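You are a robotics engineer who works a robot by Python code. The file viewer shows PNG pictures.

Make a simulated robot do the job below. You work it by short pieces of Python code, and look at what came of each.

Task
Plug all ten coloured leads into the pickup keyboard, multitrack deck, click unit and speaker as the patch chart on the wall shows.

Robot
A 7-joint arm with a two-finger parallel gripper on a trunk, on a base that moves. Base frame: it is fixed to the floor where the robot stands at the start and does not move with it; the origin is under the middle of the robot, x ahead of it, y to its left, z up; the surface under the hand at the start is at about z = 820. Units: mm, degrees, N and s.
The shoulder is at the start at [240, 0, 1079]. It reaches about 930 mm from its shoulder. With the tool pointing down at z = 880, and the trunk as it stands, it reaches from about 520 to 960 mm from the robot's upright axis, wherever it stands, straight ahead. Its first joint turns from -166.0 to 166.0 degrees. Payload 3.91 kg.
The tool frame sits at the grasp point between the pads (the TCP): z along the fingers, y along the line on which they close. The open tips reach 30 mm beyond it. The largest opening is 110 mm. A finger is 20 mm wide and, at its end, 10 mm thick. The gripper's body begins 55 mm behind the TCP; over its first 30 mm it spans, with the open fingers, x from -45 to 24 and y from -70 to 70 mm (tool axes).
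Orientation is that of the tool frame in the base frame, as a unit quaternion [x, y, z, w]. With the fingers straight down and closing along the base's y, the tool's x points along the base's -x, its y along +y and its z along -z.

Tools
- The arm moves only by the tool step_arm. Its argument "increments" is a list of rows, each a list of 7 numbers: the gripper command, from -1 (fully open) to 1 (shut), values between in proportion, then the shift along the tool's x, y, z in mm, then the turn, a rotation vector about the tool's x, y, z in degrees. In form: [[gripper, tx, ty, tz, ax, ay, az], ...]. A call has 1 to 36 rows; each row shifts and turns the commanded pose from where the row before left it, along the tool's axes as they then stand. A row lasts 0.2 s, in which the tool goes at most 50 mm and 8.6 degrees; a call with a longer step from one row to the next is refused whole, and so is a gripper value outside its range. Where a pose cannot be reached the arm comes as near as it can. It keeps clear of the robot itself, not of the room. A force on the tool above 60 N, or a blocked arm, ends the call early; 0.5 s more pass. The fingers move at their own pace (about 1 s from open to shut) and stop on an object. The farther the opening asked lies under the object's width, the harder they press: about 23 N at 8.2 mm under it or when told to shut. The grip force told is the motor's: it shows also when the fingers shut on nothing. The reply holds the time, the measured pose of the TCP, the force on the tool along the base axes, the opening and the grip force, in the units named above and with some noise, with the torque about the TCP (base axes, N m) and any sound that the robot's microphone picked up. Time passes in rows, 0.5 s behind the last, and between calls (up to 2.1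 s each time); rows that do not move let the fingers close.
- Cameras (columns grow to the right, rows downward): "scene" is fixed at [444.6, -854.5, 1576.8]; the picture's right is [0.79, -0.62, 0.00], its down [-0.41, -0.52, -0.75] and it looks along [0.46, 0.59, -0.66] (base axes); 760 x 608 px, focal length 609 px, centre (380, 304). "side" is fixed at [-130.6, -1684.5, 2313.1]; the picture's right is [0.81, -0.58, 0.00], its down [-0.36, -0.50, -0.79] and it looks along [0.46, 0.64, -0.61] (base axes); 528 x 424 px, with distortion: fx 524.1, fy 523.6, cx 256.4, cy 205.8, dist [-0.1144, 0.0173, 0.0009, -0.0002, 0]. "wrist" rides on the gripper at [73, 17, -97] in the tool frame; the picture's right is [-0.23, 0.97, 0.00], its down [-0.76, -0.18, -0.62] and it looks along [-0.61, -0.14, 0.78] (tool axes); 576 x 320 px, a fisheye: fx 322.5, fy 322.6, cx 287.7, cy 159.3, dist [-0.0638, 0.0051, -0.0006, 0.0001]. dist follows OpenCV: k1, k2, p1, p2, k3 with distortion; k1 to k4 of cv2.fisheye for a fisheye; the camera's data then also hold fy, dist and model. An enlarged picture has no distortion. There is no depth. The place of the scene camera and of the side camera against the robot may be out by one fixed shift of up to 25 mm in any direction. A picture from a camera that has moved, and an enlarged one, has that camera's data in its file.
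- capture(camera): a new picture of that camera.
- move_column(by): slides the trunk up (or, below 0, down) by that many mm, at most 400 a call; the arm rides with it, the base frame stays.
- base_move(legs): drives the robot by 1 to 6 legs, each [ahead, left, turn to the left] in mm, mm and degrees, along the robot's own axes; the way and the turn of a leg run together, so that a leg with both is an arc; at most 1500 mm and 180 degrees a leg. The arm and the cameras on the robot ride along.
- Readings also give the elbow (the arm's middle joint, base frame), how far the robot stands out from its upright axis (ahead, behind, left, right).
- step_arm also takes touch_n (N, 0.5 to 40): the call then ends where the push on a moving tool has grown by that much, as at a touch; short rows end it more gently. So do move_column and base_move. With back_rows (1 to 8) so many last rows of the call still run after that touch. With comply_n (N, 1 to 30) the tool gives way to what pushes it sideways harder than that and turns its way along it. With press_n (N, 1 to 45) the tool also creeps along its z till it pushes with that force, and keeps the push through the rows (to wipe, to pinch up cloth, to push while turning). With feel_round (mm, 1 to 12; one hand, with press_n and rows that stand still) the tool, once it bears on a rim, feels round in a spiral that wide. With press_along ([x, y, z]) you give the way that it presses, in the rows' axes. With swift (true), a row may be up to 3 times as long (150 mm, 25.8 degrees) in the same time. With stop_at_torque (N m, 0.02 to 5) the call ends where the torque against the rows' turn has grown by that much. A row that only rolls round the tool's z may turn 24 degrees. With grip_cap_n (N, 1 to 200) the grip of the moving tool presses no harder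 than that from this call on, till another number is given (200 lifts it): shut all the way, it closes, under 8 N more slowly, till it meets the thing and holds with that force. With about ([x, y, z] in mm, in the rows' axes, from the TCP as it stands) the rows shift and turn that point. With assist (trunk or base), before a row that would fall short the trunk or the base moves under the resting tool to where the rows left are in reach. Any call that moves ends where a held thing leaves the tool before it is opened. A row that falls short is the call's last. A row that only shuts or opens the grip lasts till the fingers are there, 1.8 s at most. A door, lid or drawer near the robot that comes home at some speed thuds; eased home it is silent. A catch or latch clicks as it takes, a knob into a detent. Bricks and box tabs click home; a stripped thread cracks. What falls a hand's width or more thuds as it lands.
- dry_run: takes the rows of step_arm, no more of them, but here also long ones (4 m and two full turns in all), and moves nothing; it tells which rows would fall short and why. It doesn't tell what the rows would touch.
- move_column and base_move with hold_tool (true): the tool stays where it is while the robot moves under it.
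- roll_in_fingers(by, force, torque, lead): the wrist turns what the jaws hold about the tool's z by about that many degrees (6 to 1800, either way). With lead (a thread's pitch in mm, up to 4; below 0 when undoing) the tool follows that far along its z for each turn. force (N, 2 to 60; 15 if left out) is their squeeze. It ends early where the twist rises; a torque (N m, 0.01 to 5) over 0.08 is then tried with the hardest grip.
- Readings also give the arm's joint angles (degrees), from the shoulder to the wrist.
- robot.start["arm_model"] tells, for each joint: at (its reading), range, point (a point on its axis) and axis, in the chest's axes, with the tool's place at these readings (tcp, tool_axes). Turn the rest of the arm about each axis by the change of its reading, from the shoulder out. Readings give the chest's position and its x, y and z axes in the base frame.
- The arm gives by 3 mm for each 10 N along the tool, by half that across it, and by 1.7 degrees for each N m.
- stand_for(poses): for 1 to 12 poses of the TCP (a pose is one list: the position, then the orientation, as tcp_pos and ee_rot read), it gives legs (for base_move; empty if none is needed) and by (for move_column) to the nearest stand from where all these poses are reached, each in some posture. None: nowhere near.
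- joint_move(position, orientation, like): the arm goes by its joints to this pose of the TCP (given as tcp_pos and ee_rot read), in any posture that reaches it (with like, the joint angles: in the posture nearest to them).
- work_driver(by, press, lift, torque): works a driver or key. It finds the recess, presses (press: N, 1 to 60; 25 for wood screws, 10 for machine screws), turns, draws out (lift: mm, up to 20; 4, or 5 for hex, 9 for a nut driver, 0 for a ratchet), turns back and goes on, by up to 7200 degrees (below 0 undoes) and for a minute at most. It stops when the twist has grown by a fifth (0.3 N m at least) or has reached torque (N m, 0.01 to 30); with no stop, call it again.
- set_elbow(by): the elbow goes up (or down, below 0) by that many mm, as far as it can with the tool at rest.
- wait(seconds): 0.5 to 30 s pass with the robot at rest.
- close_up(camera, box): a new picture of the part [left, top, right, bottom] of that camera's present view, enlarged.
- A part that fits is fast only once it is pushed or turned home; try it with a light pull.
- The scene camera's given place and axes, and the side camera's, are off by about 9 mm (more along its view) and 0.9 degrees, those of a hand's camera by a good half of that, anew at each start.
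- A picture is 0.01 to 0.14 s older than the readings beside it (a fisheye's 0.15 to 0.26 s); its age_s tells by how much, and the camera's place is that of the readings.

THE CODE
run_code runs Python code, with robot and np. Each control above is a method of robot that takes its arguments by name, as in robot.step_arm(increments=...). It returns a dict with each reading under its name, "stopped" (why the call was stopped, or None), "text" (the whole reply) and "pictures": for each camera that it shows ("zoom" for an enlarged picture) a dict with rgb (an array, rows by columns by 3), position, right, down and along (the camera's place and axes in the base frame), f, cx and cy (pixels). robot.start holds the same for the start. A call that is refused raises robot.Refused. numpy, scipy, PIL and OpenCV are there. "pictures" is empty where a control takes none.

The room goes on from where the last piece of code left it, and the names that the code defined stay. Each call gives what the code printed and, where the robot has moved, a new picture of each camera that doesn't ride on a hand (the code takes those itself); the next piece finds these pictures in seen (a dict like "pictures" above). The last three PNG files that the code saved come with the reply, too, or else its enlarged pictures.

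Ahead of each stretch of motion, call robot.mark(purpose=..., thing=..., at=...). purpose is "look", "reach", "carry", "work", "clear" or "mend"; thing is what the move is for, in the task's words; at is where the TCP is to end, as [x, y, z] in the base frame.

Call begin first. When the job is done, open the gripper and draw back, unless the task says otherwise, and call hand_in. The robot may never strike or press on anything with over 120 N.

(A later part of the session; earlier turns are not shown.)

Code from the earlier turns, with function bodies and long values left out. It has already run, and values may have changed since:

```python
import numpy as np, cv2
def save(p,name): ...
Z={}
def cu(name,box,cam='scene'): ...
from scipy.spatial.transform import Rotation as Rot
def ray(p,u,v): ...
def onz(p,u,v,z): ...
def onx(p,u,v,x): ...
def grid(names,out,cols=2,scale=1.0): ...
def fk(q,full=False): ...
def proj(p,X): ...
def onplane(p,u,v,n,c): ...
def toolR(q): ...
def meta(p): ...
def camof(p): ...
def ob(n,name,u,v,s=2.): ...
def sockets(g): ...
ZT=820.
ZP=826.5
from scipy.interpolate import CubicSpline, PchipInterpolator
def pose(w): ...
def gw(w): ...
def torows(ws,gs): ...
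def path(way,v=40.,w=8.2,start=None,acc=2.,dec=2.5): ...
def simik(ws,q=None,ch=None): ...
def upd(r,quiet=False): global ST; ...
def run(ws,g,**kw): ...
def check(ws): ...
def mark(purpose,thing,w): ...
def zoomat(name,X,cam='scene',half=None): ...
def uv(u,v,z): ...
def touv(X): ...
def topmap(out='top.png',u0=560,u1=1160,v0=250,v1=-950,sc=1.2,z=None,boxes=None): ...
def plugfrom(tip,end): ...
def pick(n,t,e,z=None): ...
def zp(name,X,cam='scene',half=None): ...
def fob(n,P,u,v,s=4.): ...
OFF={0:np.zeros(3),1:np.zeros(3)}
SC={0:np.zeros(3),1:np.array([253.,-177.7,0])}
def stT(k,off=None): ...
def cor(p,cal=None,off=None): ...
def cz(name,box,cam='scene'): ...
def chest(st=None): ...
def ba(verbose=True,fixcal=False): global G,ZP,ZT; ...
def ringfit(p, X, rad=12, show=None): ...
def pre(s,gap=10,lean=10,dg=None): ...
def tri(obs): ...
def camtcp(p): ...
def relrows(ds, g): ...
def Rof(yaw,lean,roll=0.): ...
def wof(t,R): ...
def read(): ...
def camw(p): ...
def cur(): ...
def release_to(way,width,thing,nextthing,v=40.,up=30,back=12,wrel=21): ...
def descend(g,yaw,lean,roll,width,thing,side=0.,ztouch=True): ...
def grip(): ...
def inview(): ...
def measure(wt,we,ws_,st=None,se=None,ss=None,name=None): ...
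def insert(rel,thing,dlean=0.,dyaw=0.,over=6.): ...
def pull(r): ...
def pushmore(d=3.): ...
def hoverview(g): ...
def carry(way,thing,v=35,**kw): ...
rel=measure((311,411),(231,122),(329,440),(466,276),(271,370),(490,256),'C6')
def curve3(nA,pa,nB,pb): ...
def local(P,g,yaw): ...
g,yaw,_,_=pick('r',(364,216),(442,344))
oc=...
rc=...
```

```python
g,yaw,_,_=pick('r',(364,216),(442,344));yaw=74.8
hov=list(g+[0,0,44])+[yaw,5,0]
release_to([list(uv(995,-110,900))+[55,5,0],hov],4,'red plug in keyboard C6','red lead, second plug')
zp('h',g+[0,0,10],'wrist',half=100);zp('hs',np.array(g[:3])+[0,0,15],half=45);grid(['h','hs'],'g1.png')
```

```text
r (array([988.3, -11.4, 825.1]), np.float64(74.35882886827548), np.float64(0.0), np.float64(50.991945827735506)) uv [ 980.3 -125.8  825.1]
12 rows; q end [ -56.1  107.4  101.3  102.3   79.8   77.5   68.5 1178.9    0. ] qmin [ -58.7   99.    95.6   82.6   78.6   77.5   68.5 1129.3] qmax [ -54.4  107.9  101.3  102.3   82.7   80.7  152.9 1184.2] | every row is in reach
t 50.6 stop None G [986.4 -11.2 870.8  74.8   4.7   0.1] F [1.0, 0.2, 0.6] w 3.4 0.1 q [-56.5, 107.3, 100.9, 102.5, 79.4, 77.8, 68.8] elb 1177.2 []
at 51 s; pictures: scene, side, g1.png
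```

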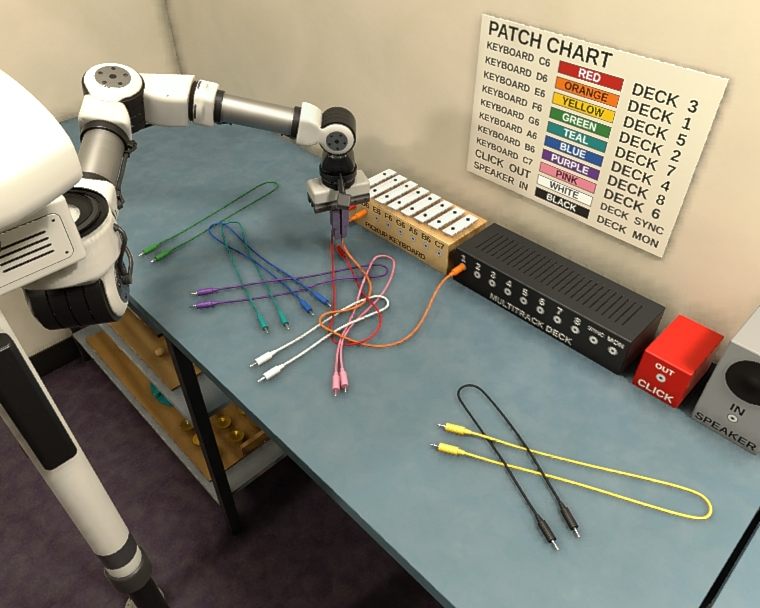

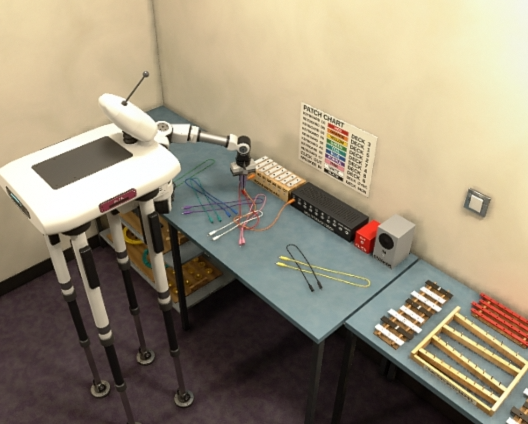

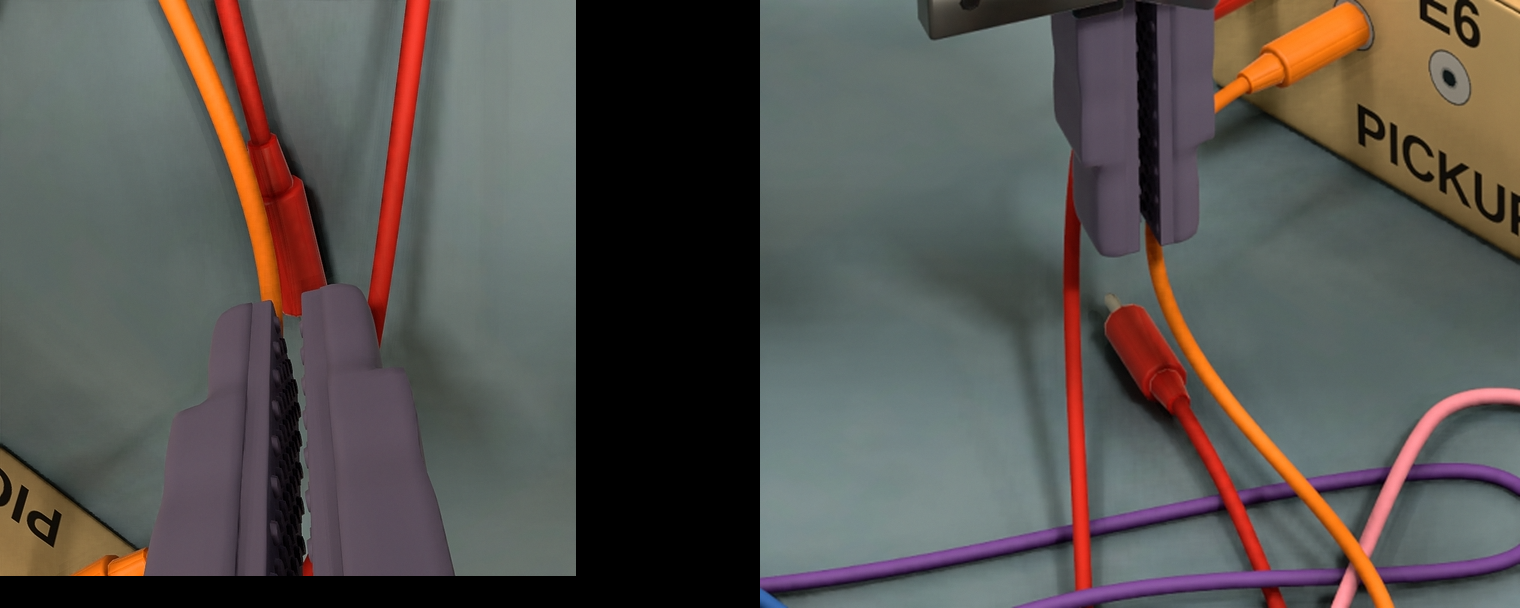

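```python
g,yaw,_,_=pick('hs',(350,295),(420,406))
oc=curve3('hs',[(392,232),(403,285),(428,345),(470,400),(540,475),(595,540),(628,605)],'h',[(172,2),(205,65),(235,135),(255,200),(267,260),(272,298)])
rc=curve3('hs',[(313,185),(311,260),(313,350),(317,450),(322,540),(324,600)],'h',[(418,2),(407,90),(395,180),(384,260),(378,300)])
print(local(oc,g,yaw),oc[:,3]);print(local(rc,g,yaw),rc[:,3]);print(local(cur(),g,yaw));print(local(onz(cor(Z['h']),261,141,ZP),g,yaw))
```

```text
hs (array([988.5, -11.8, 825.1]), np.float64(74.96454057909357), np.float64(0.0), np.float64(49.96238832042908)) uv [ 980.5 -126.2  825.1]
[[-50.1  -6.9  19.8]
 [-40.5  -4.3  22.3]
 [-29.1  -2.4  24.2]
 [-18.3  -1.7  27.1]
 [ -8.3  -2.1  30.8]
 [ -2.6  -2.6  34.7]] [0.  0.  0.1 0.1 0.  0. ]
[[-38.6  32.1  12. ]
 [-26.3  28.1  15.9]
 [-12.8  23.4  20.6]
 [  0.7  18.9  24.3]
 [  7.9  16.3  26.2]] [0. 0. 0. 0. 0.]
[[-0.   2.2 51.5]]
[[-20.3  -0.1   5.8]]
at 51 s; pictures: none, as the robot has not moved
```

```python
def L2W(x,y,z,g,yaw):
    return list(Rot.from_euler('z',yaw,degrees=True).apply([x,y,0])+[g[0],g[1],ZT+z])
way=[L2W(-8,12,40,g,yaw)+[yaw,5,0],L2W(-8,11.5,29,g,yaw)+[yaw,5,0],L2W(-4,4,24,g,yaw)+[yaw,5,0],L2W(0,0,21,g,yaw)+[yaw,5,0]]
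mark('reach','red lead, second plug',list(g)+[yaw,5,0])
ws=path(way,v=6,acc=1,dec=1.5);rows=torows(ws,[1]*(len(ws)-1))+[[gw(22),0,0,0,0,0,0]]
upd(robot.step_arm(increments=rows))
zp('h',g+[0,0,10],'wrist',half=90);zp('hs',np.array(g[:3])+[0,0,15],half=40);grid(['h','hs'],'g1.png')
```

```text
t 53.1 stop None G [988.2 -12.3 840.2  74.7   5.1   0. ] F [-0.1, -0.7, 0.9] w 22.0 0.1 q [-55.4, 105.2, 103.7, 102.5, 82.5, 75.6, 67.5] elb 1165.3 []
at 53 s; pictures: scene, side, g1.png
```

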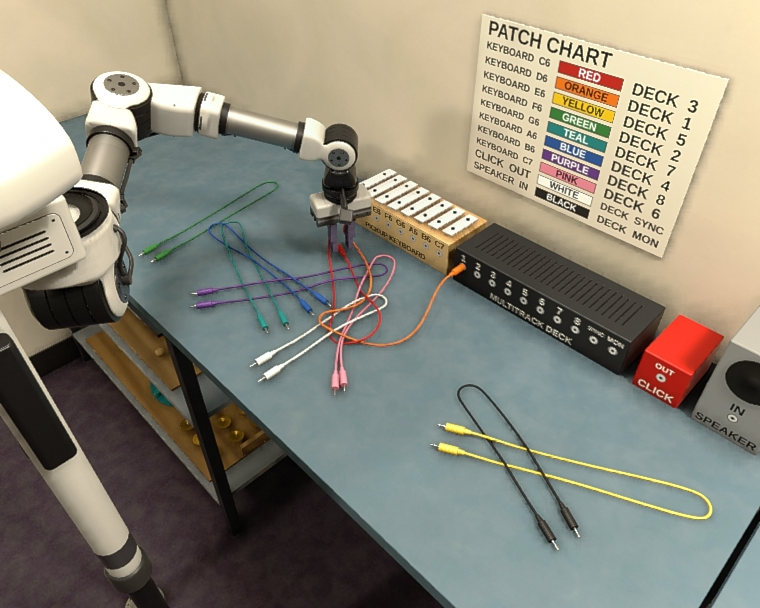

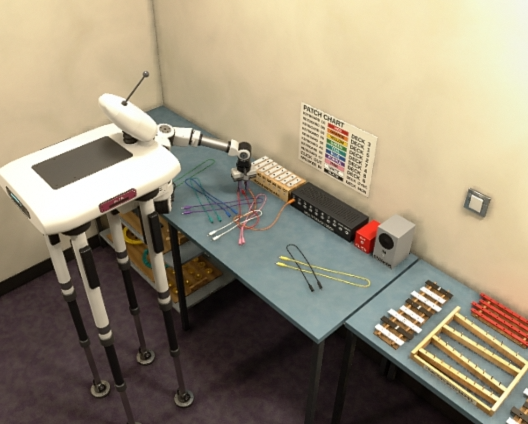

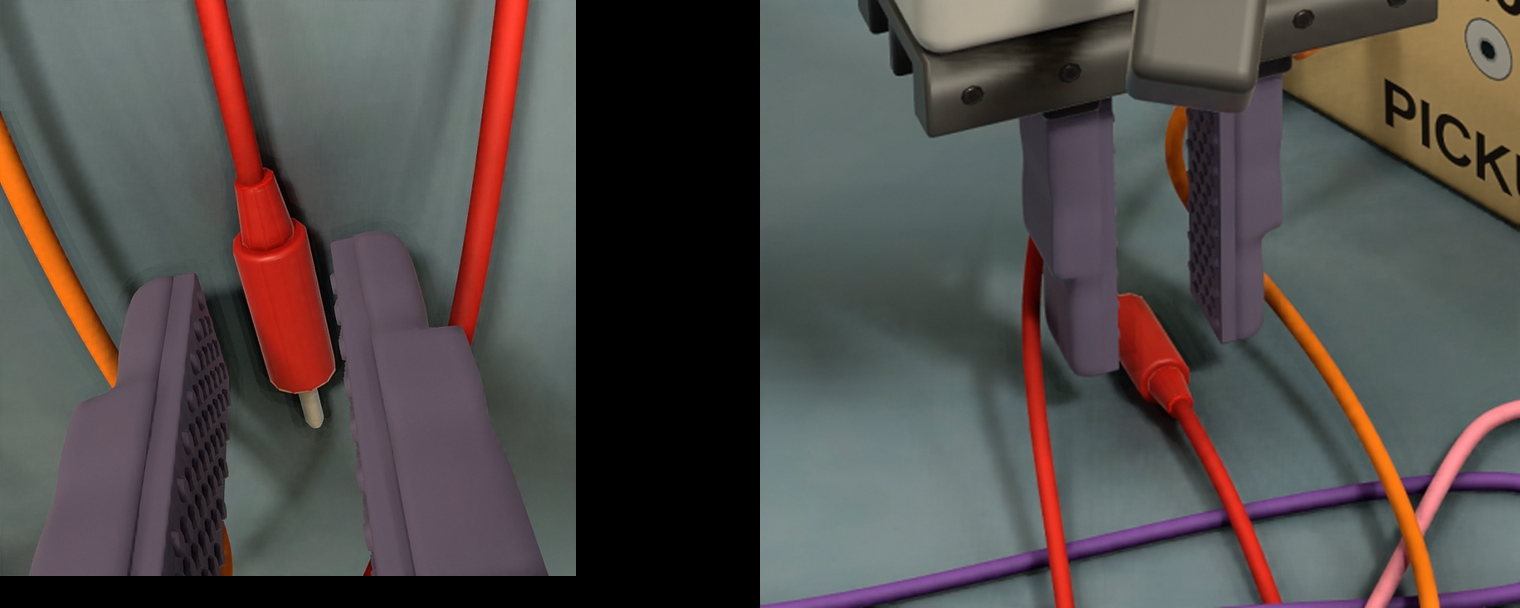

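```python
g,yaw,_,_=pick('h',(316,428),(254,177))
r=descend(g,yaw,5,0,22,'red lead, second plug')
if cur()[2]<827 and grip():
    c=cur();p=pre('3',lean=5,dg=30)+[0,0,1,0,0,0]
    carry([L2W(-16,0,24,g,yaw)+[c[3],5,0],L2W(-40,0,70,g,yaw)+[c[3]-8,5,0],list(uv(990,-300,905))+[25,5,0],list(uv(1010,-420,888))+[8,5,0],p],'red lead to deck 3',v=28)
inview()
```

```text
h (array([990.2,  -7.8, 825.1]), np.float64(74.05186372099814), np.float64(0.0), np.float64(50.89064580197267)) uv [ 982.7 -122.4  825.1]
t 54.9 stop stopped in row 6: the force on the tool changed by as much as was asked; the commanded pose now lies on the row's line, as far along as the tool got G [990.2  -8.2 825.1  74.2   5.2   0.1] F [-0.1, -0.6, 0.1] w 22.0 0.0 q [-55.1, 103.9, 105.1, 101.8, 83.9, 74.6, 68.3] elb 1153.5 []
t 55.6 stop None G [990.3  -8.  825.2  74.2   5.2   0. ] F [-0.4, -0.2, 0.3] w 10.9 22.5 q [-55.2, 103.9, 105.1, 101.8, 83.9, 74.5, 68.3] elb 1158.2 ['mean force: [-0.38, -0.04, 0.3]']
17 rows; q end [ -16.1  100.    99.4   80.3   83.    80.3  117.1 1134.8    0. ] qmin [ -55.2  100.    95.5   80.3   78.6   74.6   66.4 1134.8] qmax [ -16.1  108.9  105.2  106.3   83.9   81.3  117.1 1189.9] | every row is in reach
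t 59.9 stop None G [1080.2 -313.3  865.7    6.6    4.9   -0.3] F [0.0, 0.7, 0.5] w 10.9 23.0 q [-16.4, 99.8, 98.9, 80.7, 83.1, 80.4, 117.0] elb 1132.1 []
at 60 s; pictures: scene, side, g1.png
```

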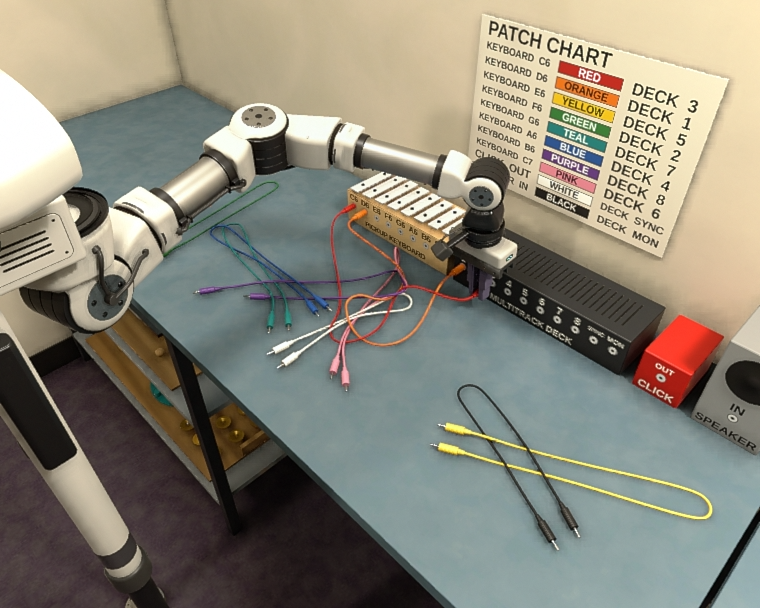

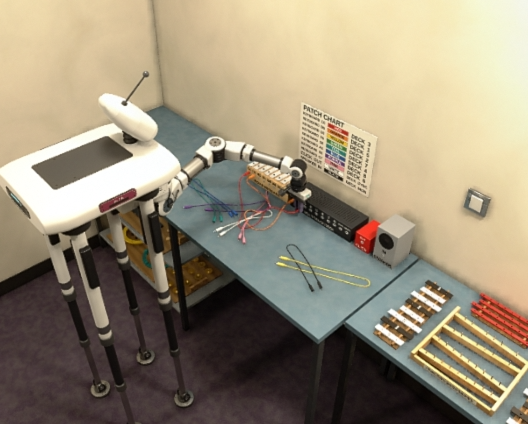

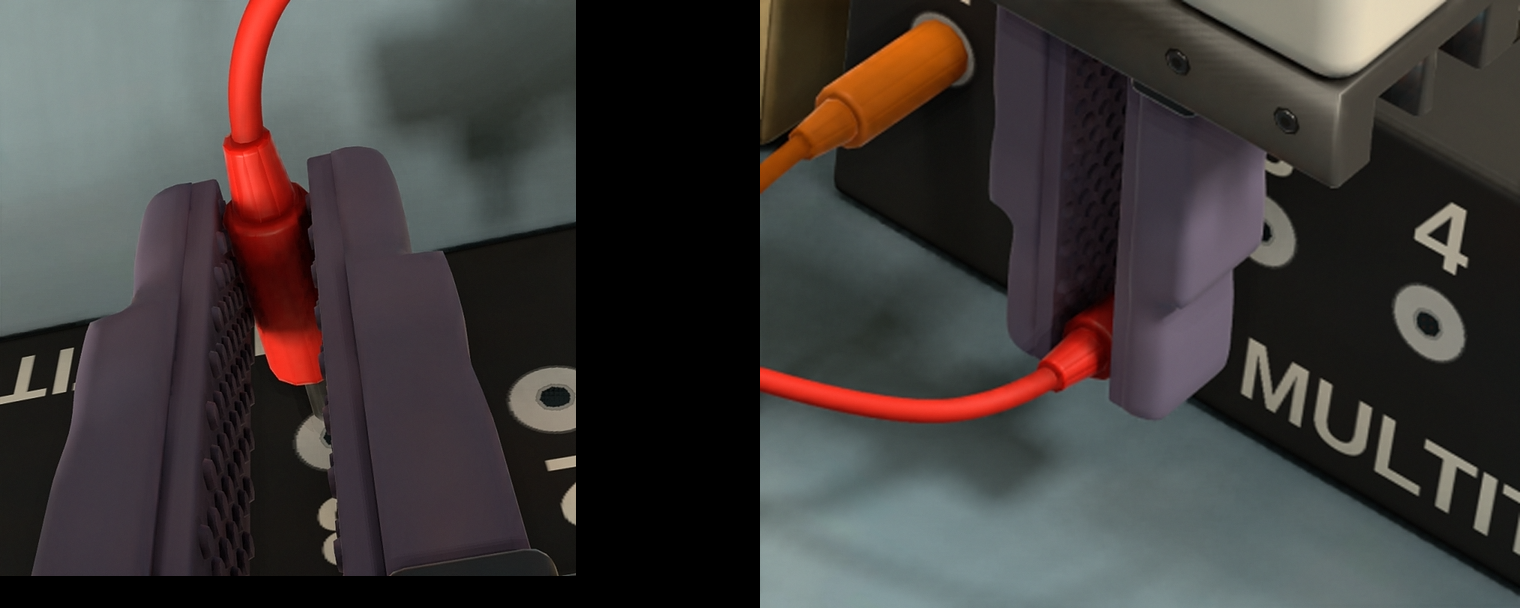

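```python
rel=measure((323,424),(246,143),(330,438),None,(289,377),(504,232),'3')
if np.abs(touv(rel)[1:]).max()<4: print(insert(rel,'red plug into deck 3',over=5.3))
inview();topmap()
zp('r',uv(780,-130,826),half=55);zp('r2',uv(880,-310,826),half=58);grid(['r','r2'],'g2.png')
```

```text
tip [1072.2 -436.2  863.5] None end [1020.3 -435.9  864.7] [0.4, 1.1] sock [1078.8 -436.1  861.1] [0.4, 1.3] yaw,pitch,len [ 6.3 -1.3 52. ] rel [ 6.6  0.1 -2.4] tip-G [35.6  0.1 -2.1]
model [1078.  -436.2  864.2]
t 62.4 stop None G [1100.3 -309.4  864.2    6.8    4.     0.1] F [-17.5, 4.0, 1.5] w 10.9 22.9 q [-13.8, 98.7, 99.3, 73.9, 82.5, 81.6, 121.1] elb 1127.5 ['mean force: [-17.89, 4.35, 2.16]', 'heard: snap']
went [20.4  1.6 -1.5] needed 21.6
t 63.3 stop None G [1100.8 -310.1  863.1    6.7    5.3   -0.3] F [4.1, 1.2, 0.6] w 10.9 23.1 q [-14.8, 99.0, 99.2, 76.0, 83.4, 80.4, 119.9] elb 1127.4 ['mean force: [3.21, 1.12, 0.82]']
after pull [20.8  0.8 -2.6]
True
at 63 s; pictures: scene, side, g1.png, top.png, g2.png
```

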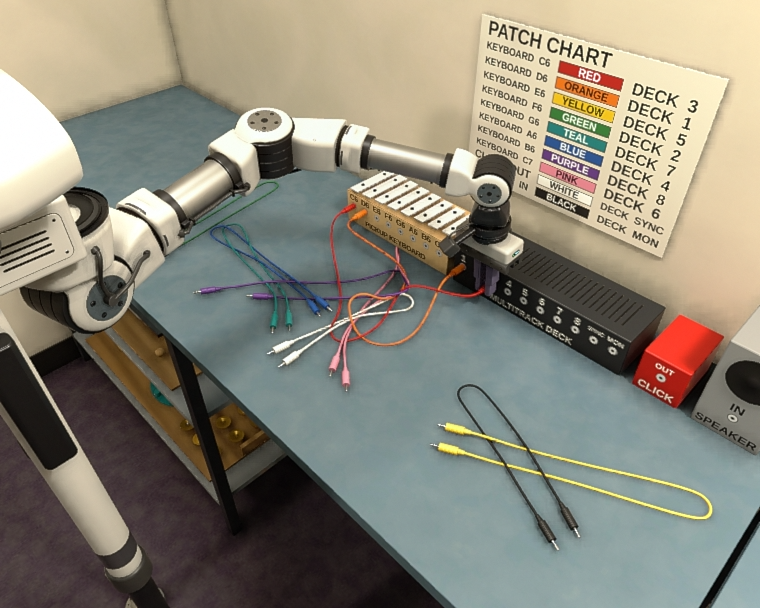

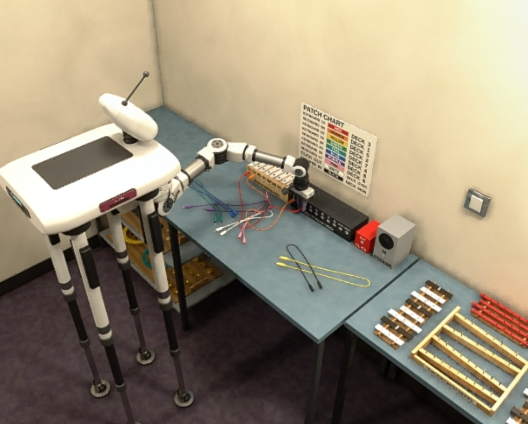

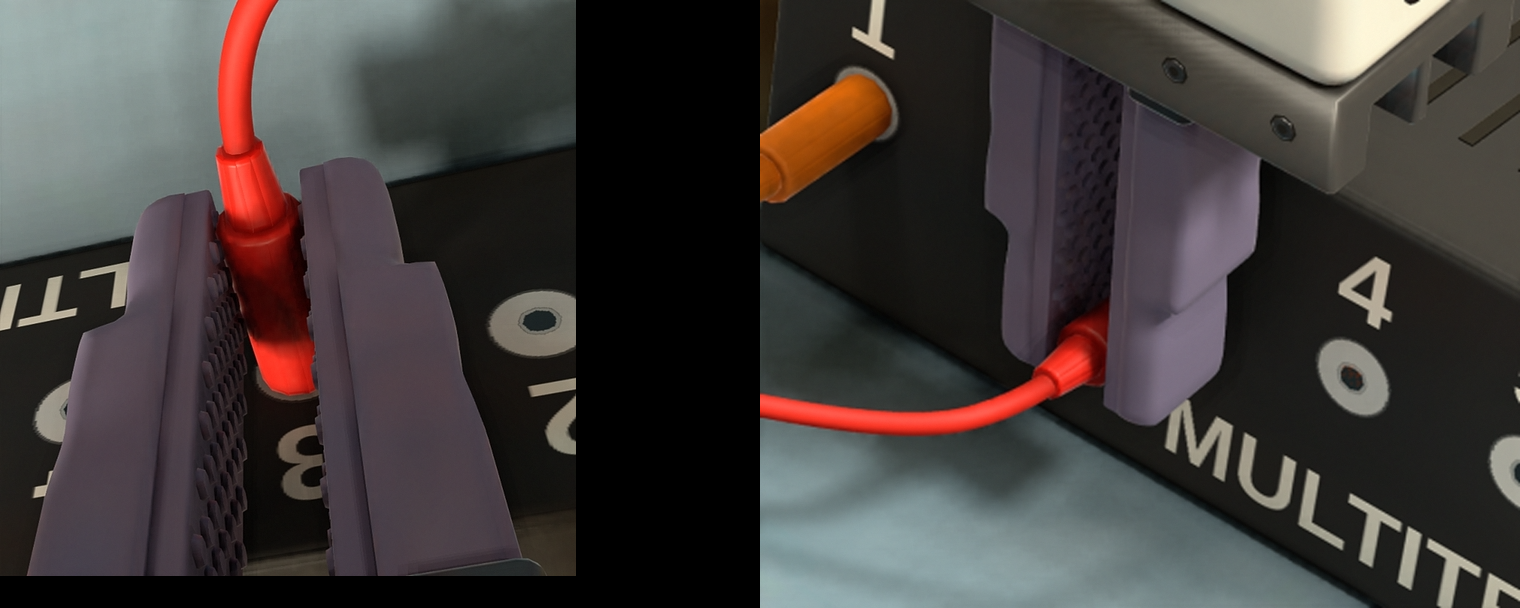

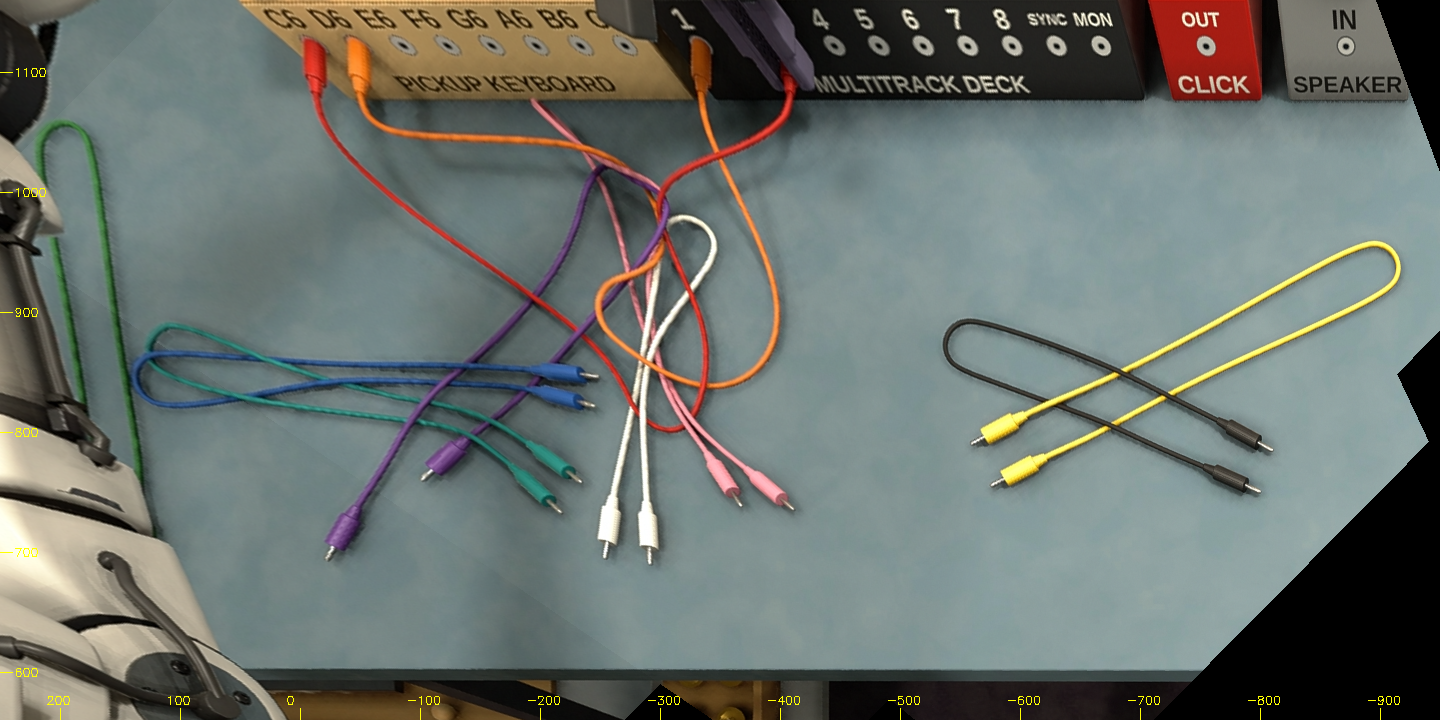

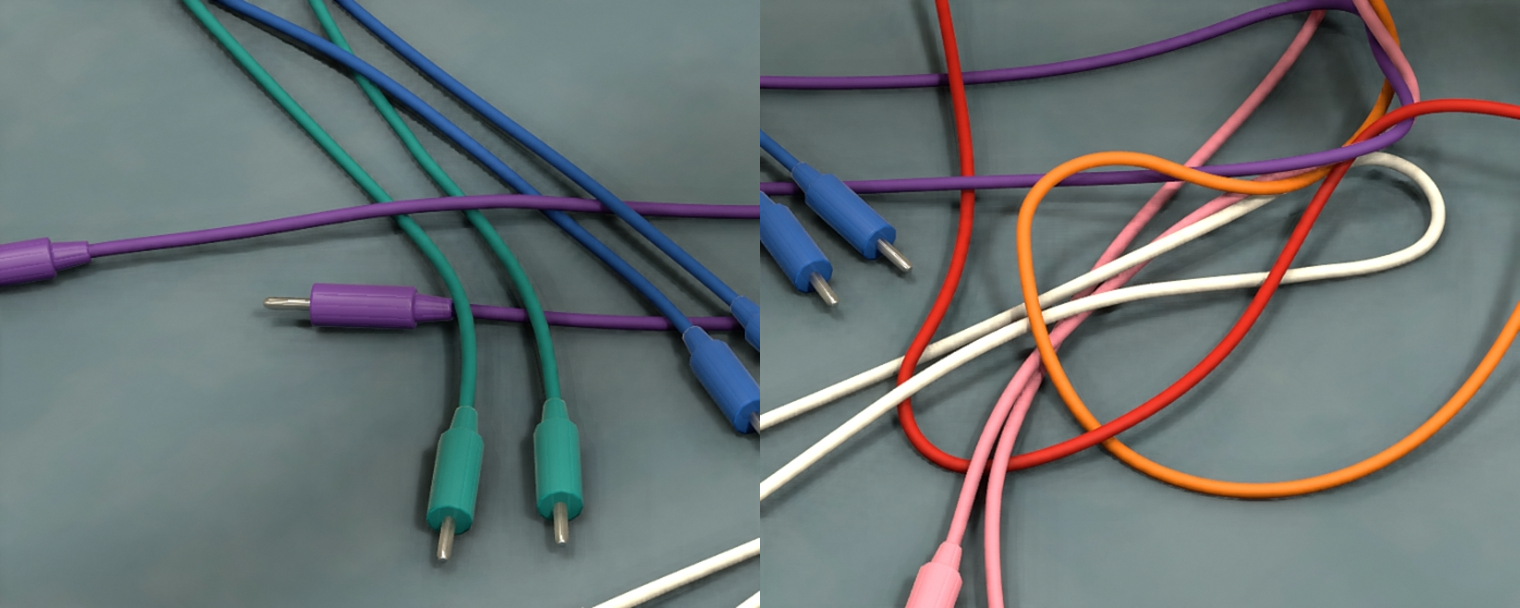

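```python
zp('r',uv(985,-285,835),half=42);zp('r2',uv(800,-310,826),half=45);grid(['r','r2'],'g2.png')
r=robot.capture(camera='wrist');save(r['pictures']['wrist'],'w.png')
```

```text
at 63 s; pictures: g2.png, w.png
```

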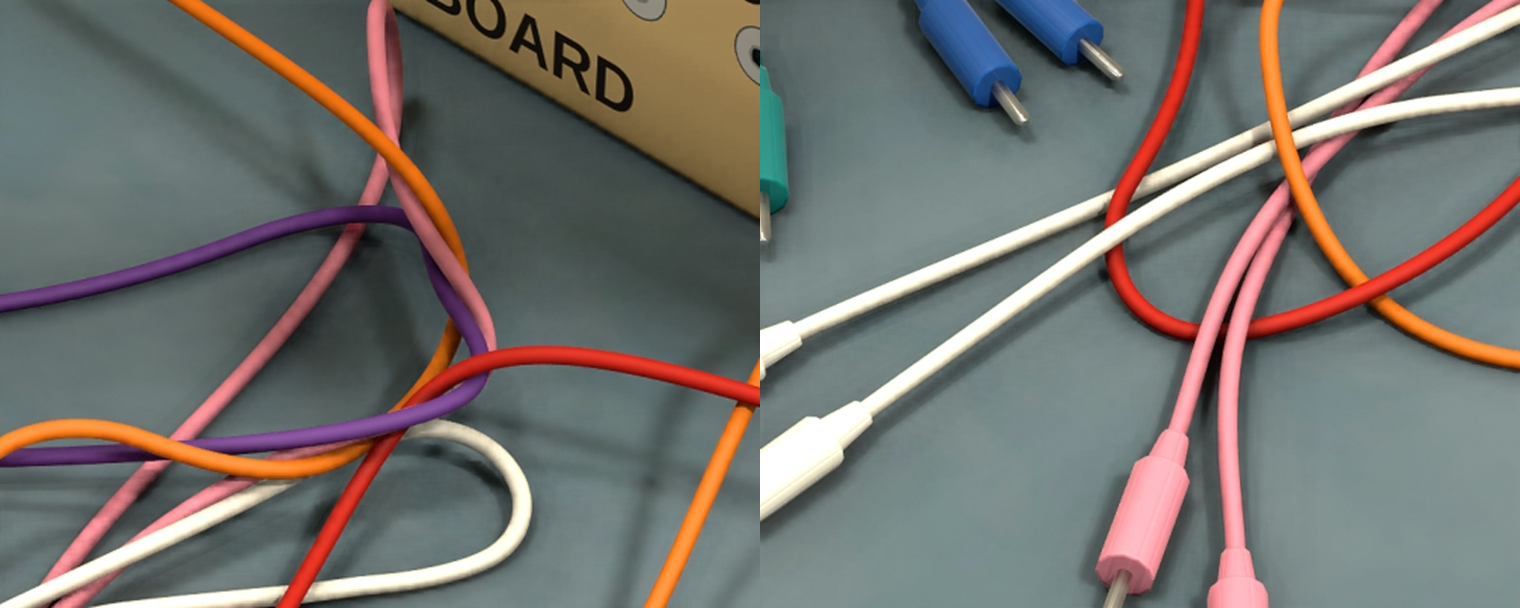

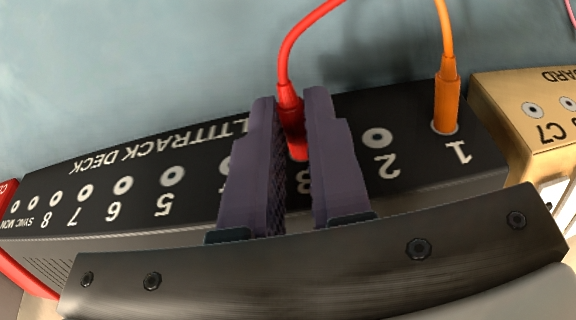

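```python
pc=cor(Z['r'])
for px in [(440,427),(490,447),(520,495),(510,540),(460,572),(400,585)]: print(touv(onz(pc,*px,ZT+2.2)))
gb=uv(953,-342,ZT+4)
hov=list(gb+[0,0,40])+[7,0,0]
release_to([list(uv(975,-370,905))+[7,2,0],hov],14,'red plug in deck 3','white lead, its bend',up=34)
zp('h',gb+[0,0,10],'wrist',half=100);zp('hs',gb+[0,0,15],half=40);grid(['h','hs'],'g1.png')
```

```text
[ 976.6 -309.2  821.5]
[ 979.4 -321.2  821.5]
[ 972.6 -336.1  821.5]
[ 960.9 -344.3  821.5]
[ 946.4 -343.8  821.5]
[ 934.8 -337.9  821.5]
7 rows; q end [ -34.6  101.7   96.9  103.3   80.1   80.7  112.9 1146.4    0. ] qmin [ -34.6   99.    94.6   76.    78.4   80.4  112.9 1128.2] qmax [ -14.7  104.2   99.3  103.3   83.5   83.2  119.8 1163.1] | every row is in reach
t 66.5 stop None G [ 984.9 -230.8  863.2    6.9   -0.5   -0.1] F [0.6, -0.3, -0.3] w 13.9 0.0 q [-34.5, 101.5, 96.7, 103.0, 79.7, 81.2, 113.1] elb 1146.3 []
at 67 s; pictures: scene, side, g1.png
```

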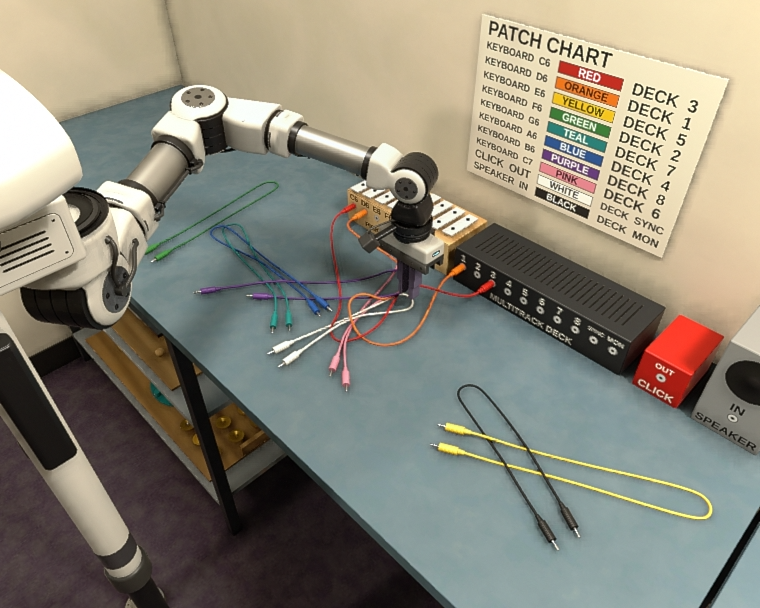

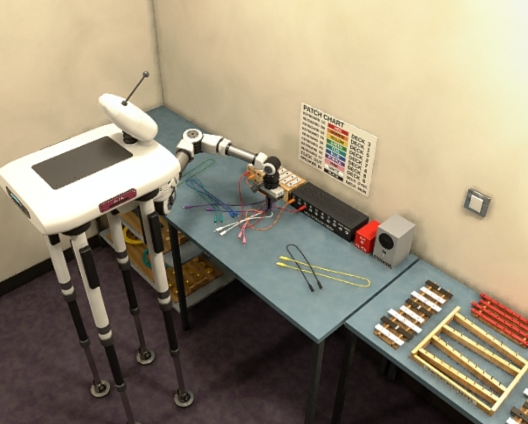

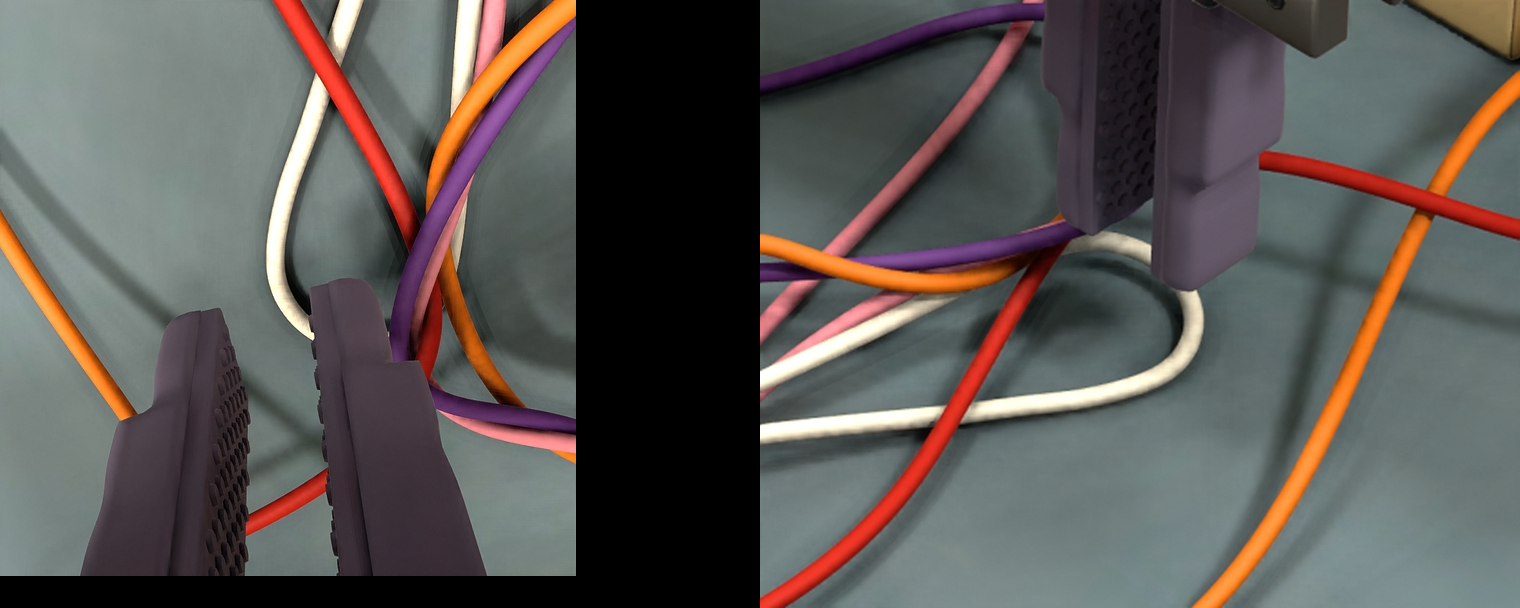

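```python
wc=curve3('hs',[(60,429),(200,413),(300,399),(380,380),(425,345),(431,305)],'h',[(345,20),(310,120),(287,190),(276,250),(281,290),(303,326)])
print(np.array([touv(x) for x in wc]),wc[:,3])
print(np.array([touv(onz(cor(Z['h']),*px,ZT+2.2)) for px in [(345,20),(310,120),(287,190),(276,250),(281,290),(303,326)]]))
rc=curve3('hs',[(20,592),(110,520),(170,450),(220,370),(262,295),(295,245)],'h',[(290,2),(335,80),(380,170),(405,225)])
print(np.array([touv(x) for x in rc]),rc[:,3])
pcv=curve3('hs',[(0,272),(100,268),(200,256),(270,243),(320,230)],'h',[(560,40),(500,115),(450,190),(420,255),(403,320)])
print(np.array([touv(x) for x in pcv]),pcv[:,3]);print(touv(cur()))
```

```text
[[ 910.1 -321.8  823.2]
 [ 925.  -330.9  822.6]
 [ 937.1 -337.9  821.9]
 [ 949.  -342.9  821.4]
 [ 958.  -343.8  821.5]
 [ 967.3 -340.8  822. ]] [0.1 0.1 0.1 0.1 0.1 0. ]
[[ 910.4 -321.7  821.5]
 [ 925.3 -330.9  821.5]
 [ 937.3 -338.   821.5]
 [ 949.  -342.8  821.5]
 [ 958.  -343.8  821.5]
 [ 967.6 -340.9  821.5]]
[[ 905.  -330.6  824.3]
 [ 918.9 -325.2  824.4]
 [ 935.1 -319.9  828.9]
 [ 945.2 -316.9  832.4]] [0. 0. 0. 0.]
[[ 918.8 -289.   835.8]
 [ 927.4 -299.6  838.7]
 [ 937.1 -309.2  841.1]
 [ 947.6 -315.7  841.7]
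 [ 959.  -320.2  842.3]] [0.1 0.  0.1 0.  2.7]
[ 951.5 -343.3  863.2]
at 67 s; pictures: none, as the robot has not moved
```

```python
gb=uv(954,-343.5,ZT+4.5)
r=descend(gb,9,0,0,14,'white lead, its bend')
if cur()[2]<826: upd(robot.step_arm(increments=[[1,0,0,0,0,0,0]]))
zp('h',gb+[0,0,3],'wrist',half=80);zp('hs',gb+[0,0,10],half=35);grid(['h','hs'],'g1.png')
```

```text
t 69.3 stop stopped in row 11: the force on the tool changed by as much as was asked; the commanded pose now lies on the row's line, as far along as the tool got G [ 987.2 -229.3  823.3    9.    -0.1    0.3] F [0.3, -0.3, 0.8] w 13.9 0.1 q [-33.7, 98.8, 100.5, 102.7, 83.5, 78.3, 110.5] elb 1127.8 []
t 70.0 stop None G [ 987.  -229.3  823.2    8.9   -0.1    0.3] F [0.2, -0.6, 0.2] w 2.8 23.0 q [-33.7, 98.8, 100.5, 102.8, 83.5, 78.3, 110.5] elb 1127.8 ['mean force: [0.08, 0.07, 0.41]']
at 70 s; pictures: scene, side, g1.png
```

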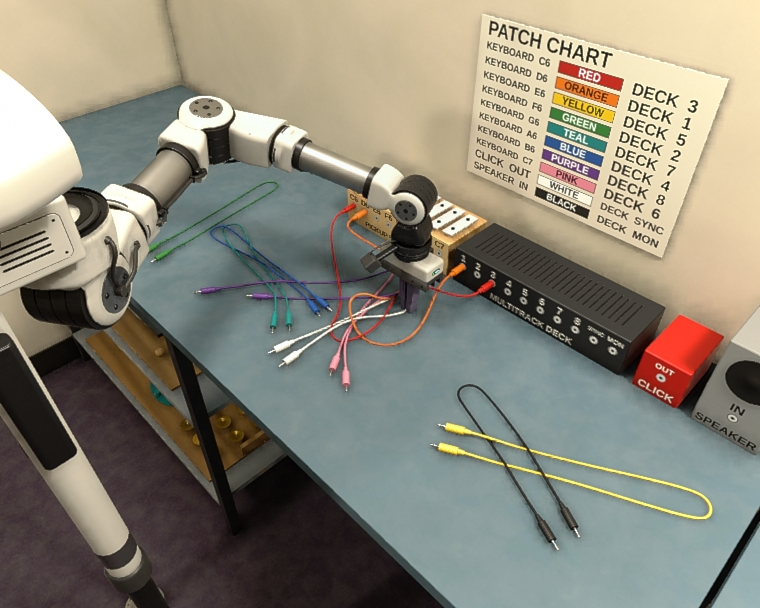

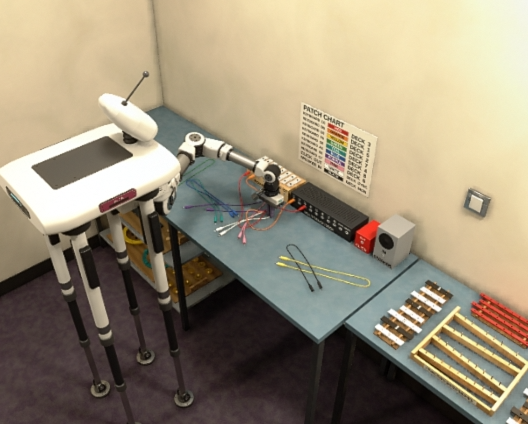

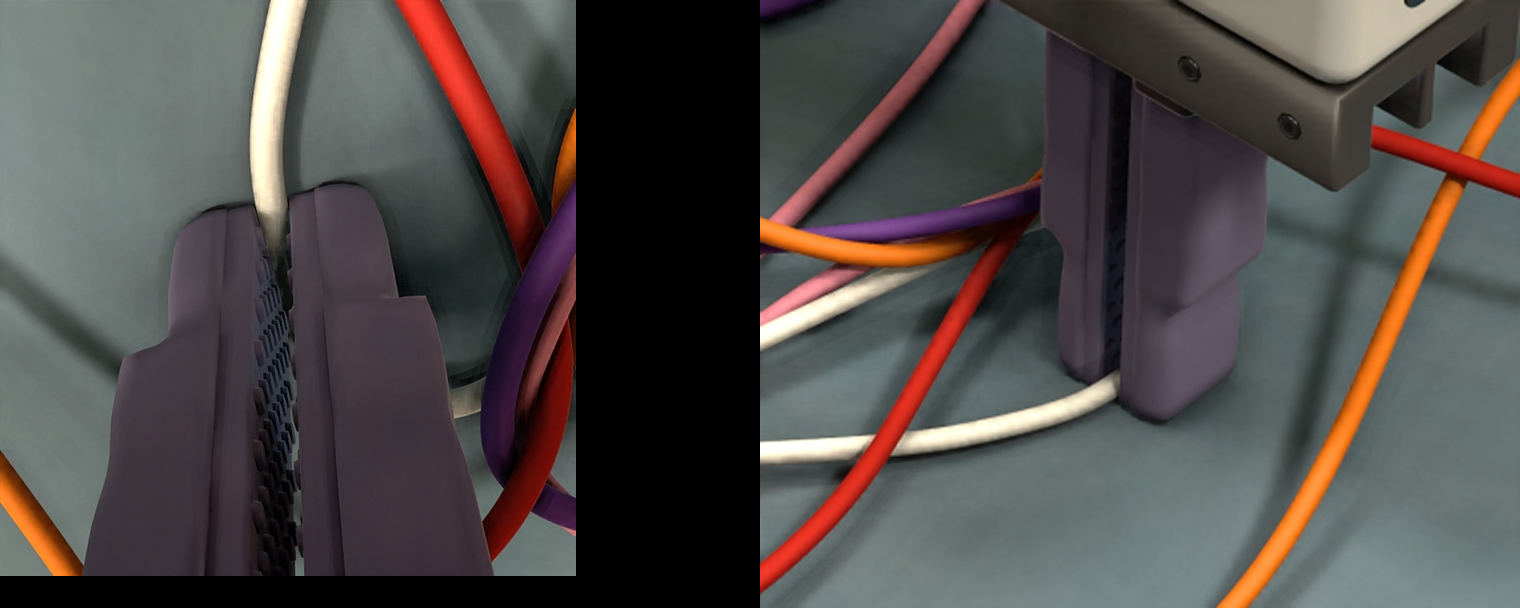

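```python
way=[list(uv(955,-352,845))+[9,0,0],list(uv(962,-390,866))+[8,0,0],list(uv(975,-470,866))+[7,0,0],list(uv(980,-560,860))+[7,0,0]]
ws=path(way,v=10,acc=1,dec=1)
if check(ws): mark('work','white lead, drawn out of the pile',way[-1]);run(ws,1,touch_n=3.5)
print(touv(cur()))
zp('r',uv(900,-380,835),half=95);grid(['r'],'g1.png',cols=1)
```

```text
26 rows; q end [  -0.3   97.9   98.8   72.5   79.7   84.1  109.  1121.9    0. ] qmin [ -33.6   97.9   97.    72.5   79.5   78.2  108.8 1121.9] qmax [  -0.3  101.2  100.5  102.8   83.6   84.1  110.4 1143.2] | every row is in reach
t 80.2 stop None G [1039.2 -442.7  859.7    7.     0.4   -0.2] F [0.0, 0.5, -0.3] w 2.8 22.5 q [-0.5, 97.9, 98.6, 72.8, 80.1, 83.9, 108.9] elb 1121.5 []
[ 980.9 -560.   859.7]
at 81 s; pictures: scene, side, g1.png
```

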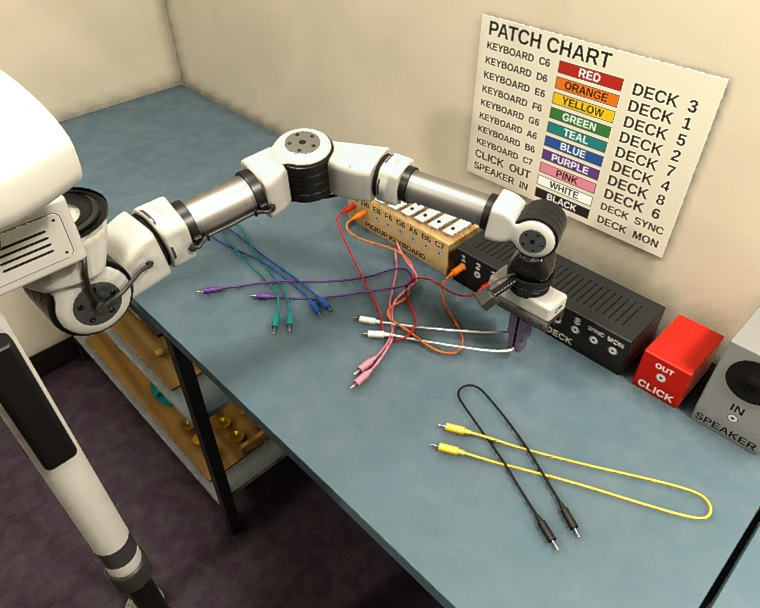

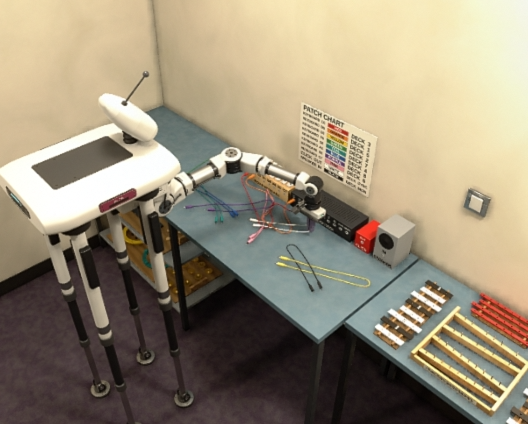

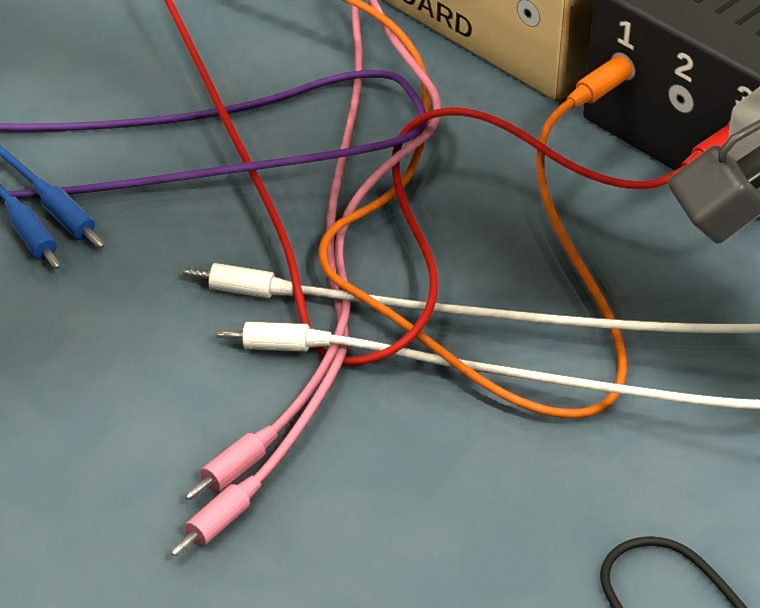

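```python
mark('work','white lead, drawn out of the pile',list(uv(980,-780,860))+[7,0,0])
r=robot.base_move(legs=[[0,-220,0]],touch_n=3.5)
STAND=2;OFF[2]=OFF[1].copy();SC[2]=np.array(r['robot x, y, heading'][:2]+[0.]);upd(r);print(r['robot x, y, heading'],touv(cur()))
zp('r',uv(920,-470,835),half=110);grid(['r'],'g1.png',cols=1)
```

```text
t 85.6 stop None G [1065.1 -659.1  860.2    6.9    0.3   -0.3] F [0.5, -0.5, -1.0] w 2.8 22.9 q [-0.5, 97.8, 98.6, 72.7, 80.1, 83.9, 108.9] elb 1123.1 []
[280.3, -392.1, 6.9] [ 981.6 -778.   860.2]
at 86 s; pictures: scene, side, g1.png
```

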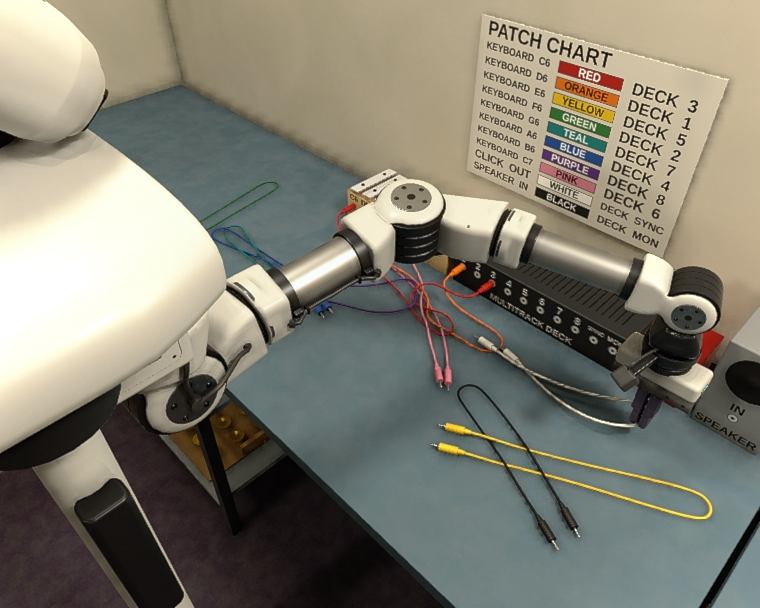

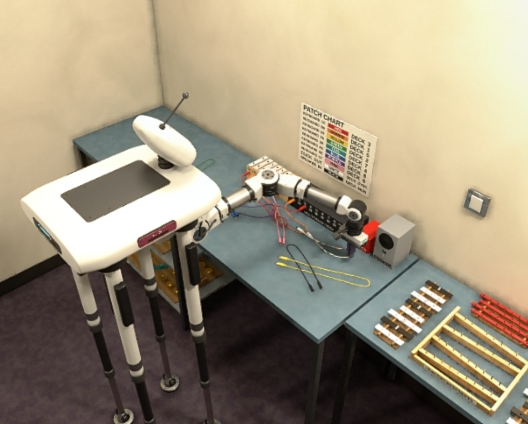

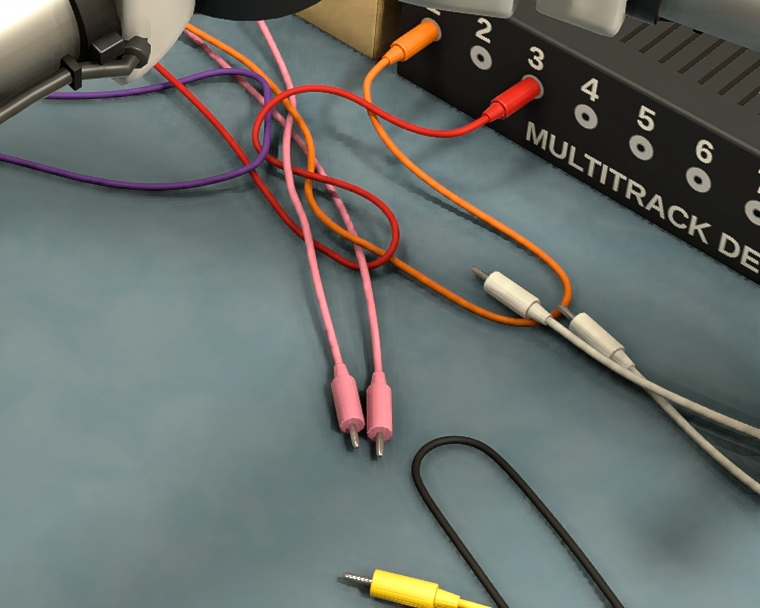

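```python
way=[list(uv(984,-820,845))+[7,0,0],list(uv(986,-842,826.5))+[7,0,0]]
ws=path(way,v=14,acc=1.5,dec=2)
if check(ws):
    mark('carry','white lead, laid down free',way[-1])
    upd(robot.step_arm(increments=torows(ws,[1]*(len(ws)-1))+[[gw(14),0,0,0,0,0,0]]))
zp('r',uv(960,-580,826),half=62);grid(['r'],'g1.png',cols=1)
```

```text
7 rows; q end [  11.7   93.6  100.4   57.    81.2   83.3  112.1 1094.2    0. ] qmin [  -0.4   93.6   98.6   57.    80.2   83.3  109.  1094.2] qmax [  11.7   97.8  100.4   72.6   81.2   84.2  112.1 1121.3] | every row is in reach
t 87.6 stop None G [1076.8 -721.3  827.5    6.8   -0.    -0. ] F [0.3, -0.4, -1.1] w 14.3 0.1 q [11.4, 93.7, 100.3, 57.5, 81.3, 83.4, 112.0] elb 1093.2 []
at 88 s; pictures: scene, side, g1.png
```

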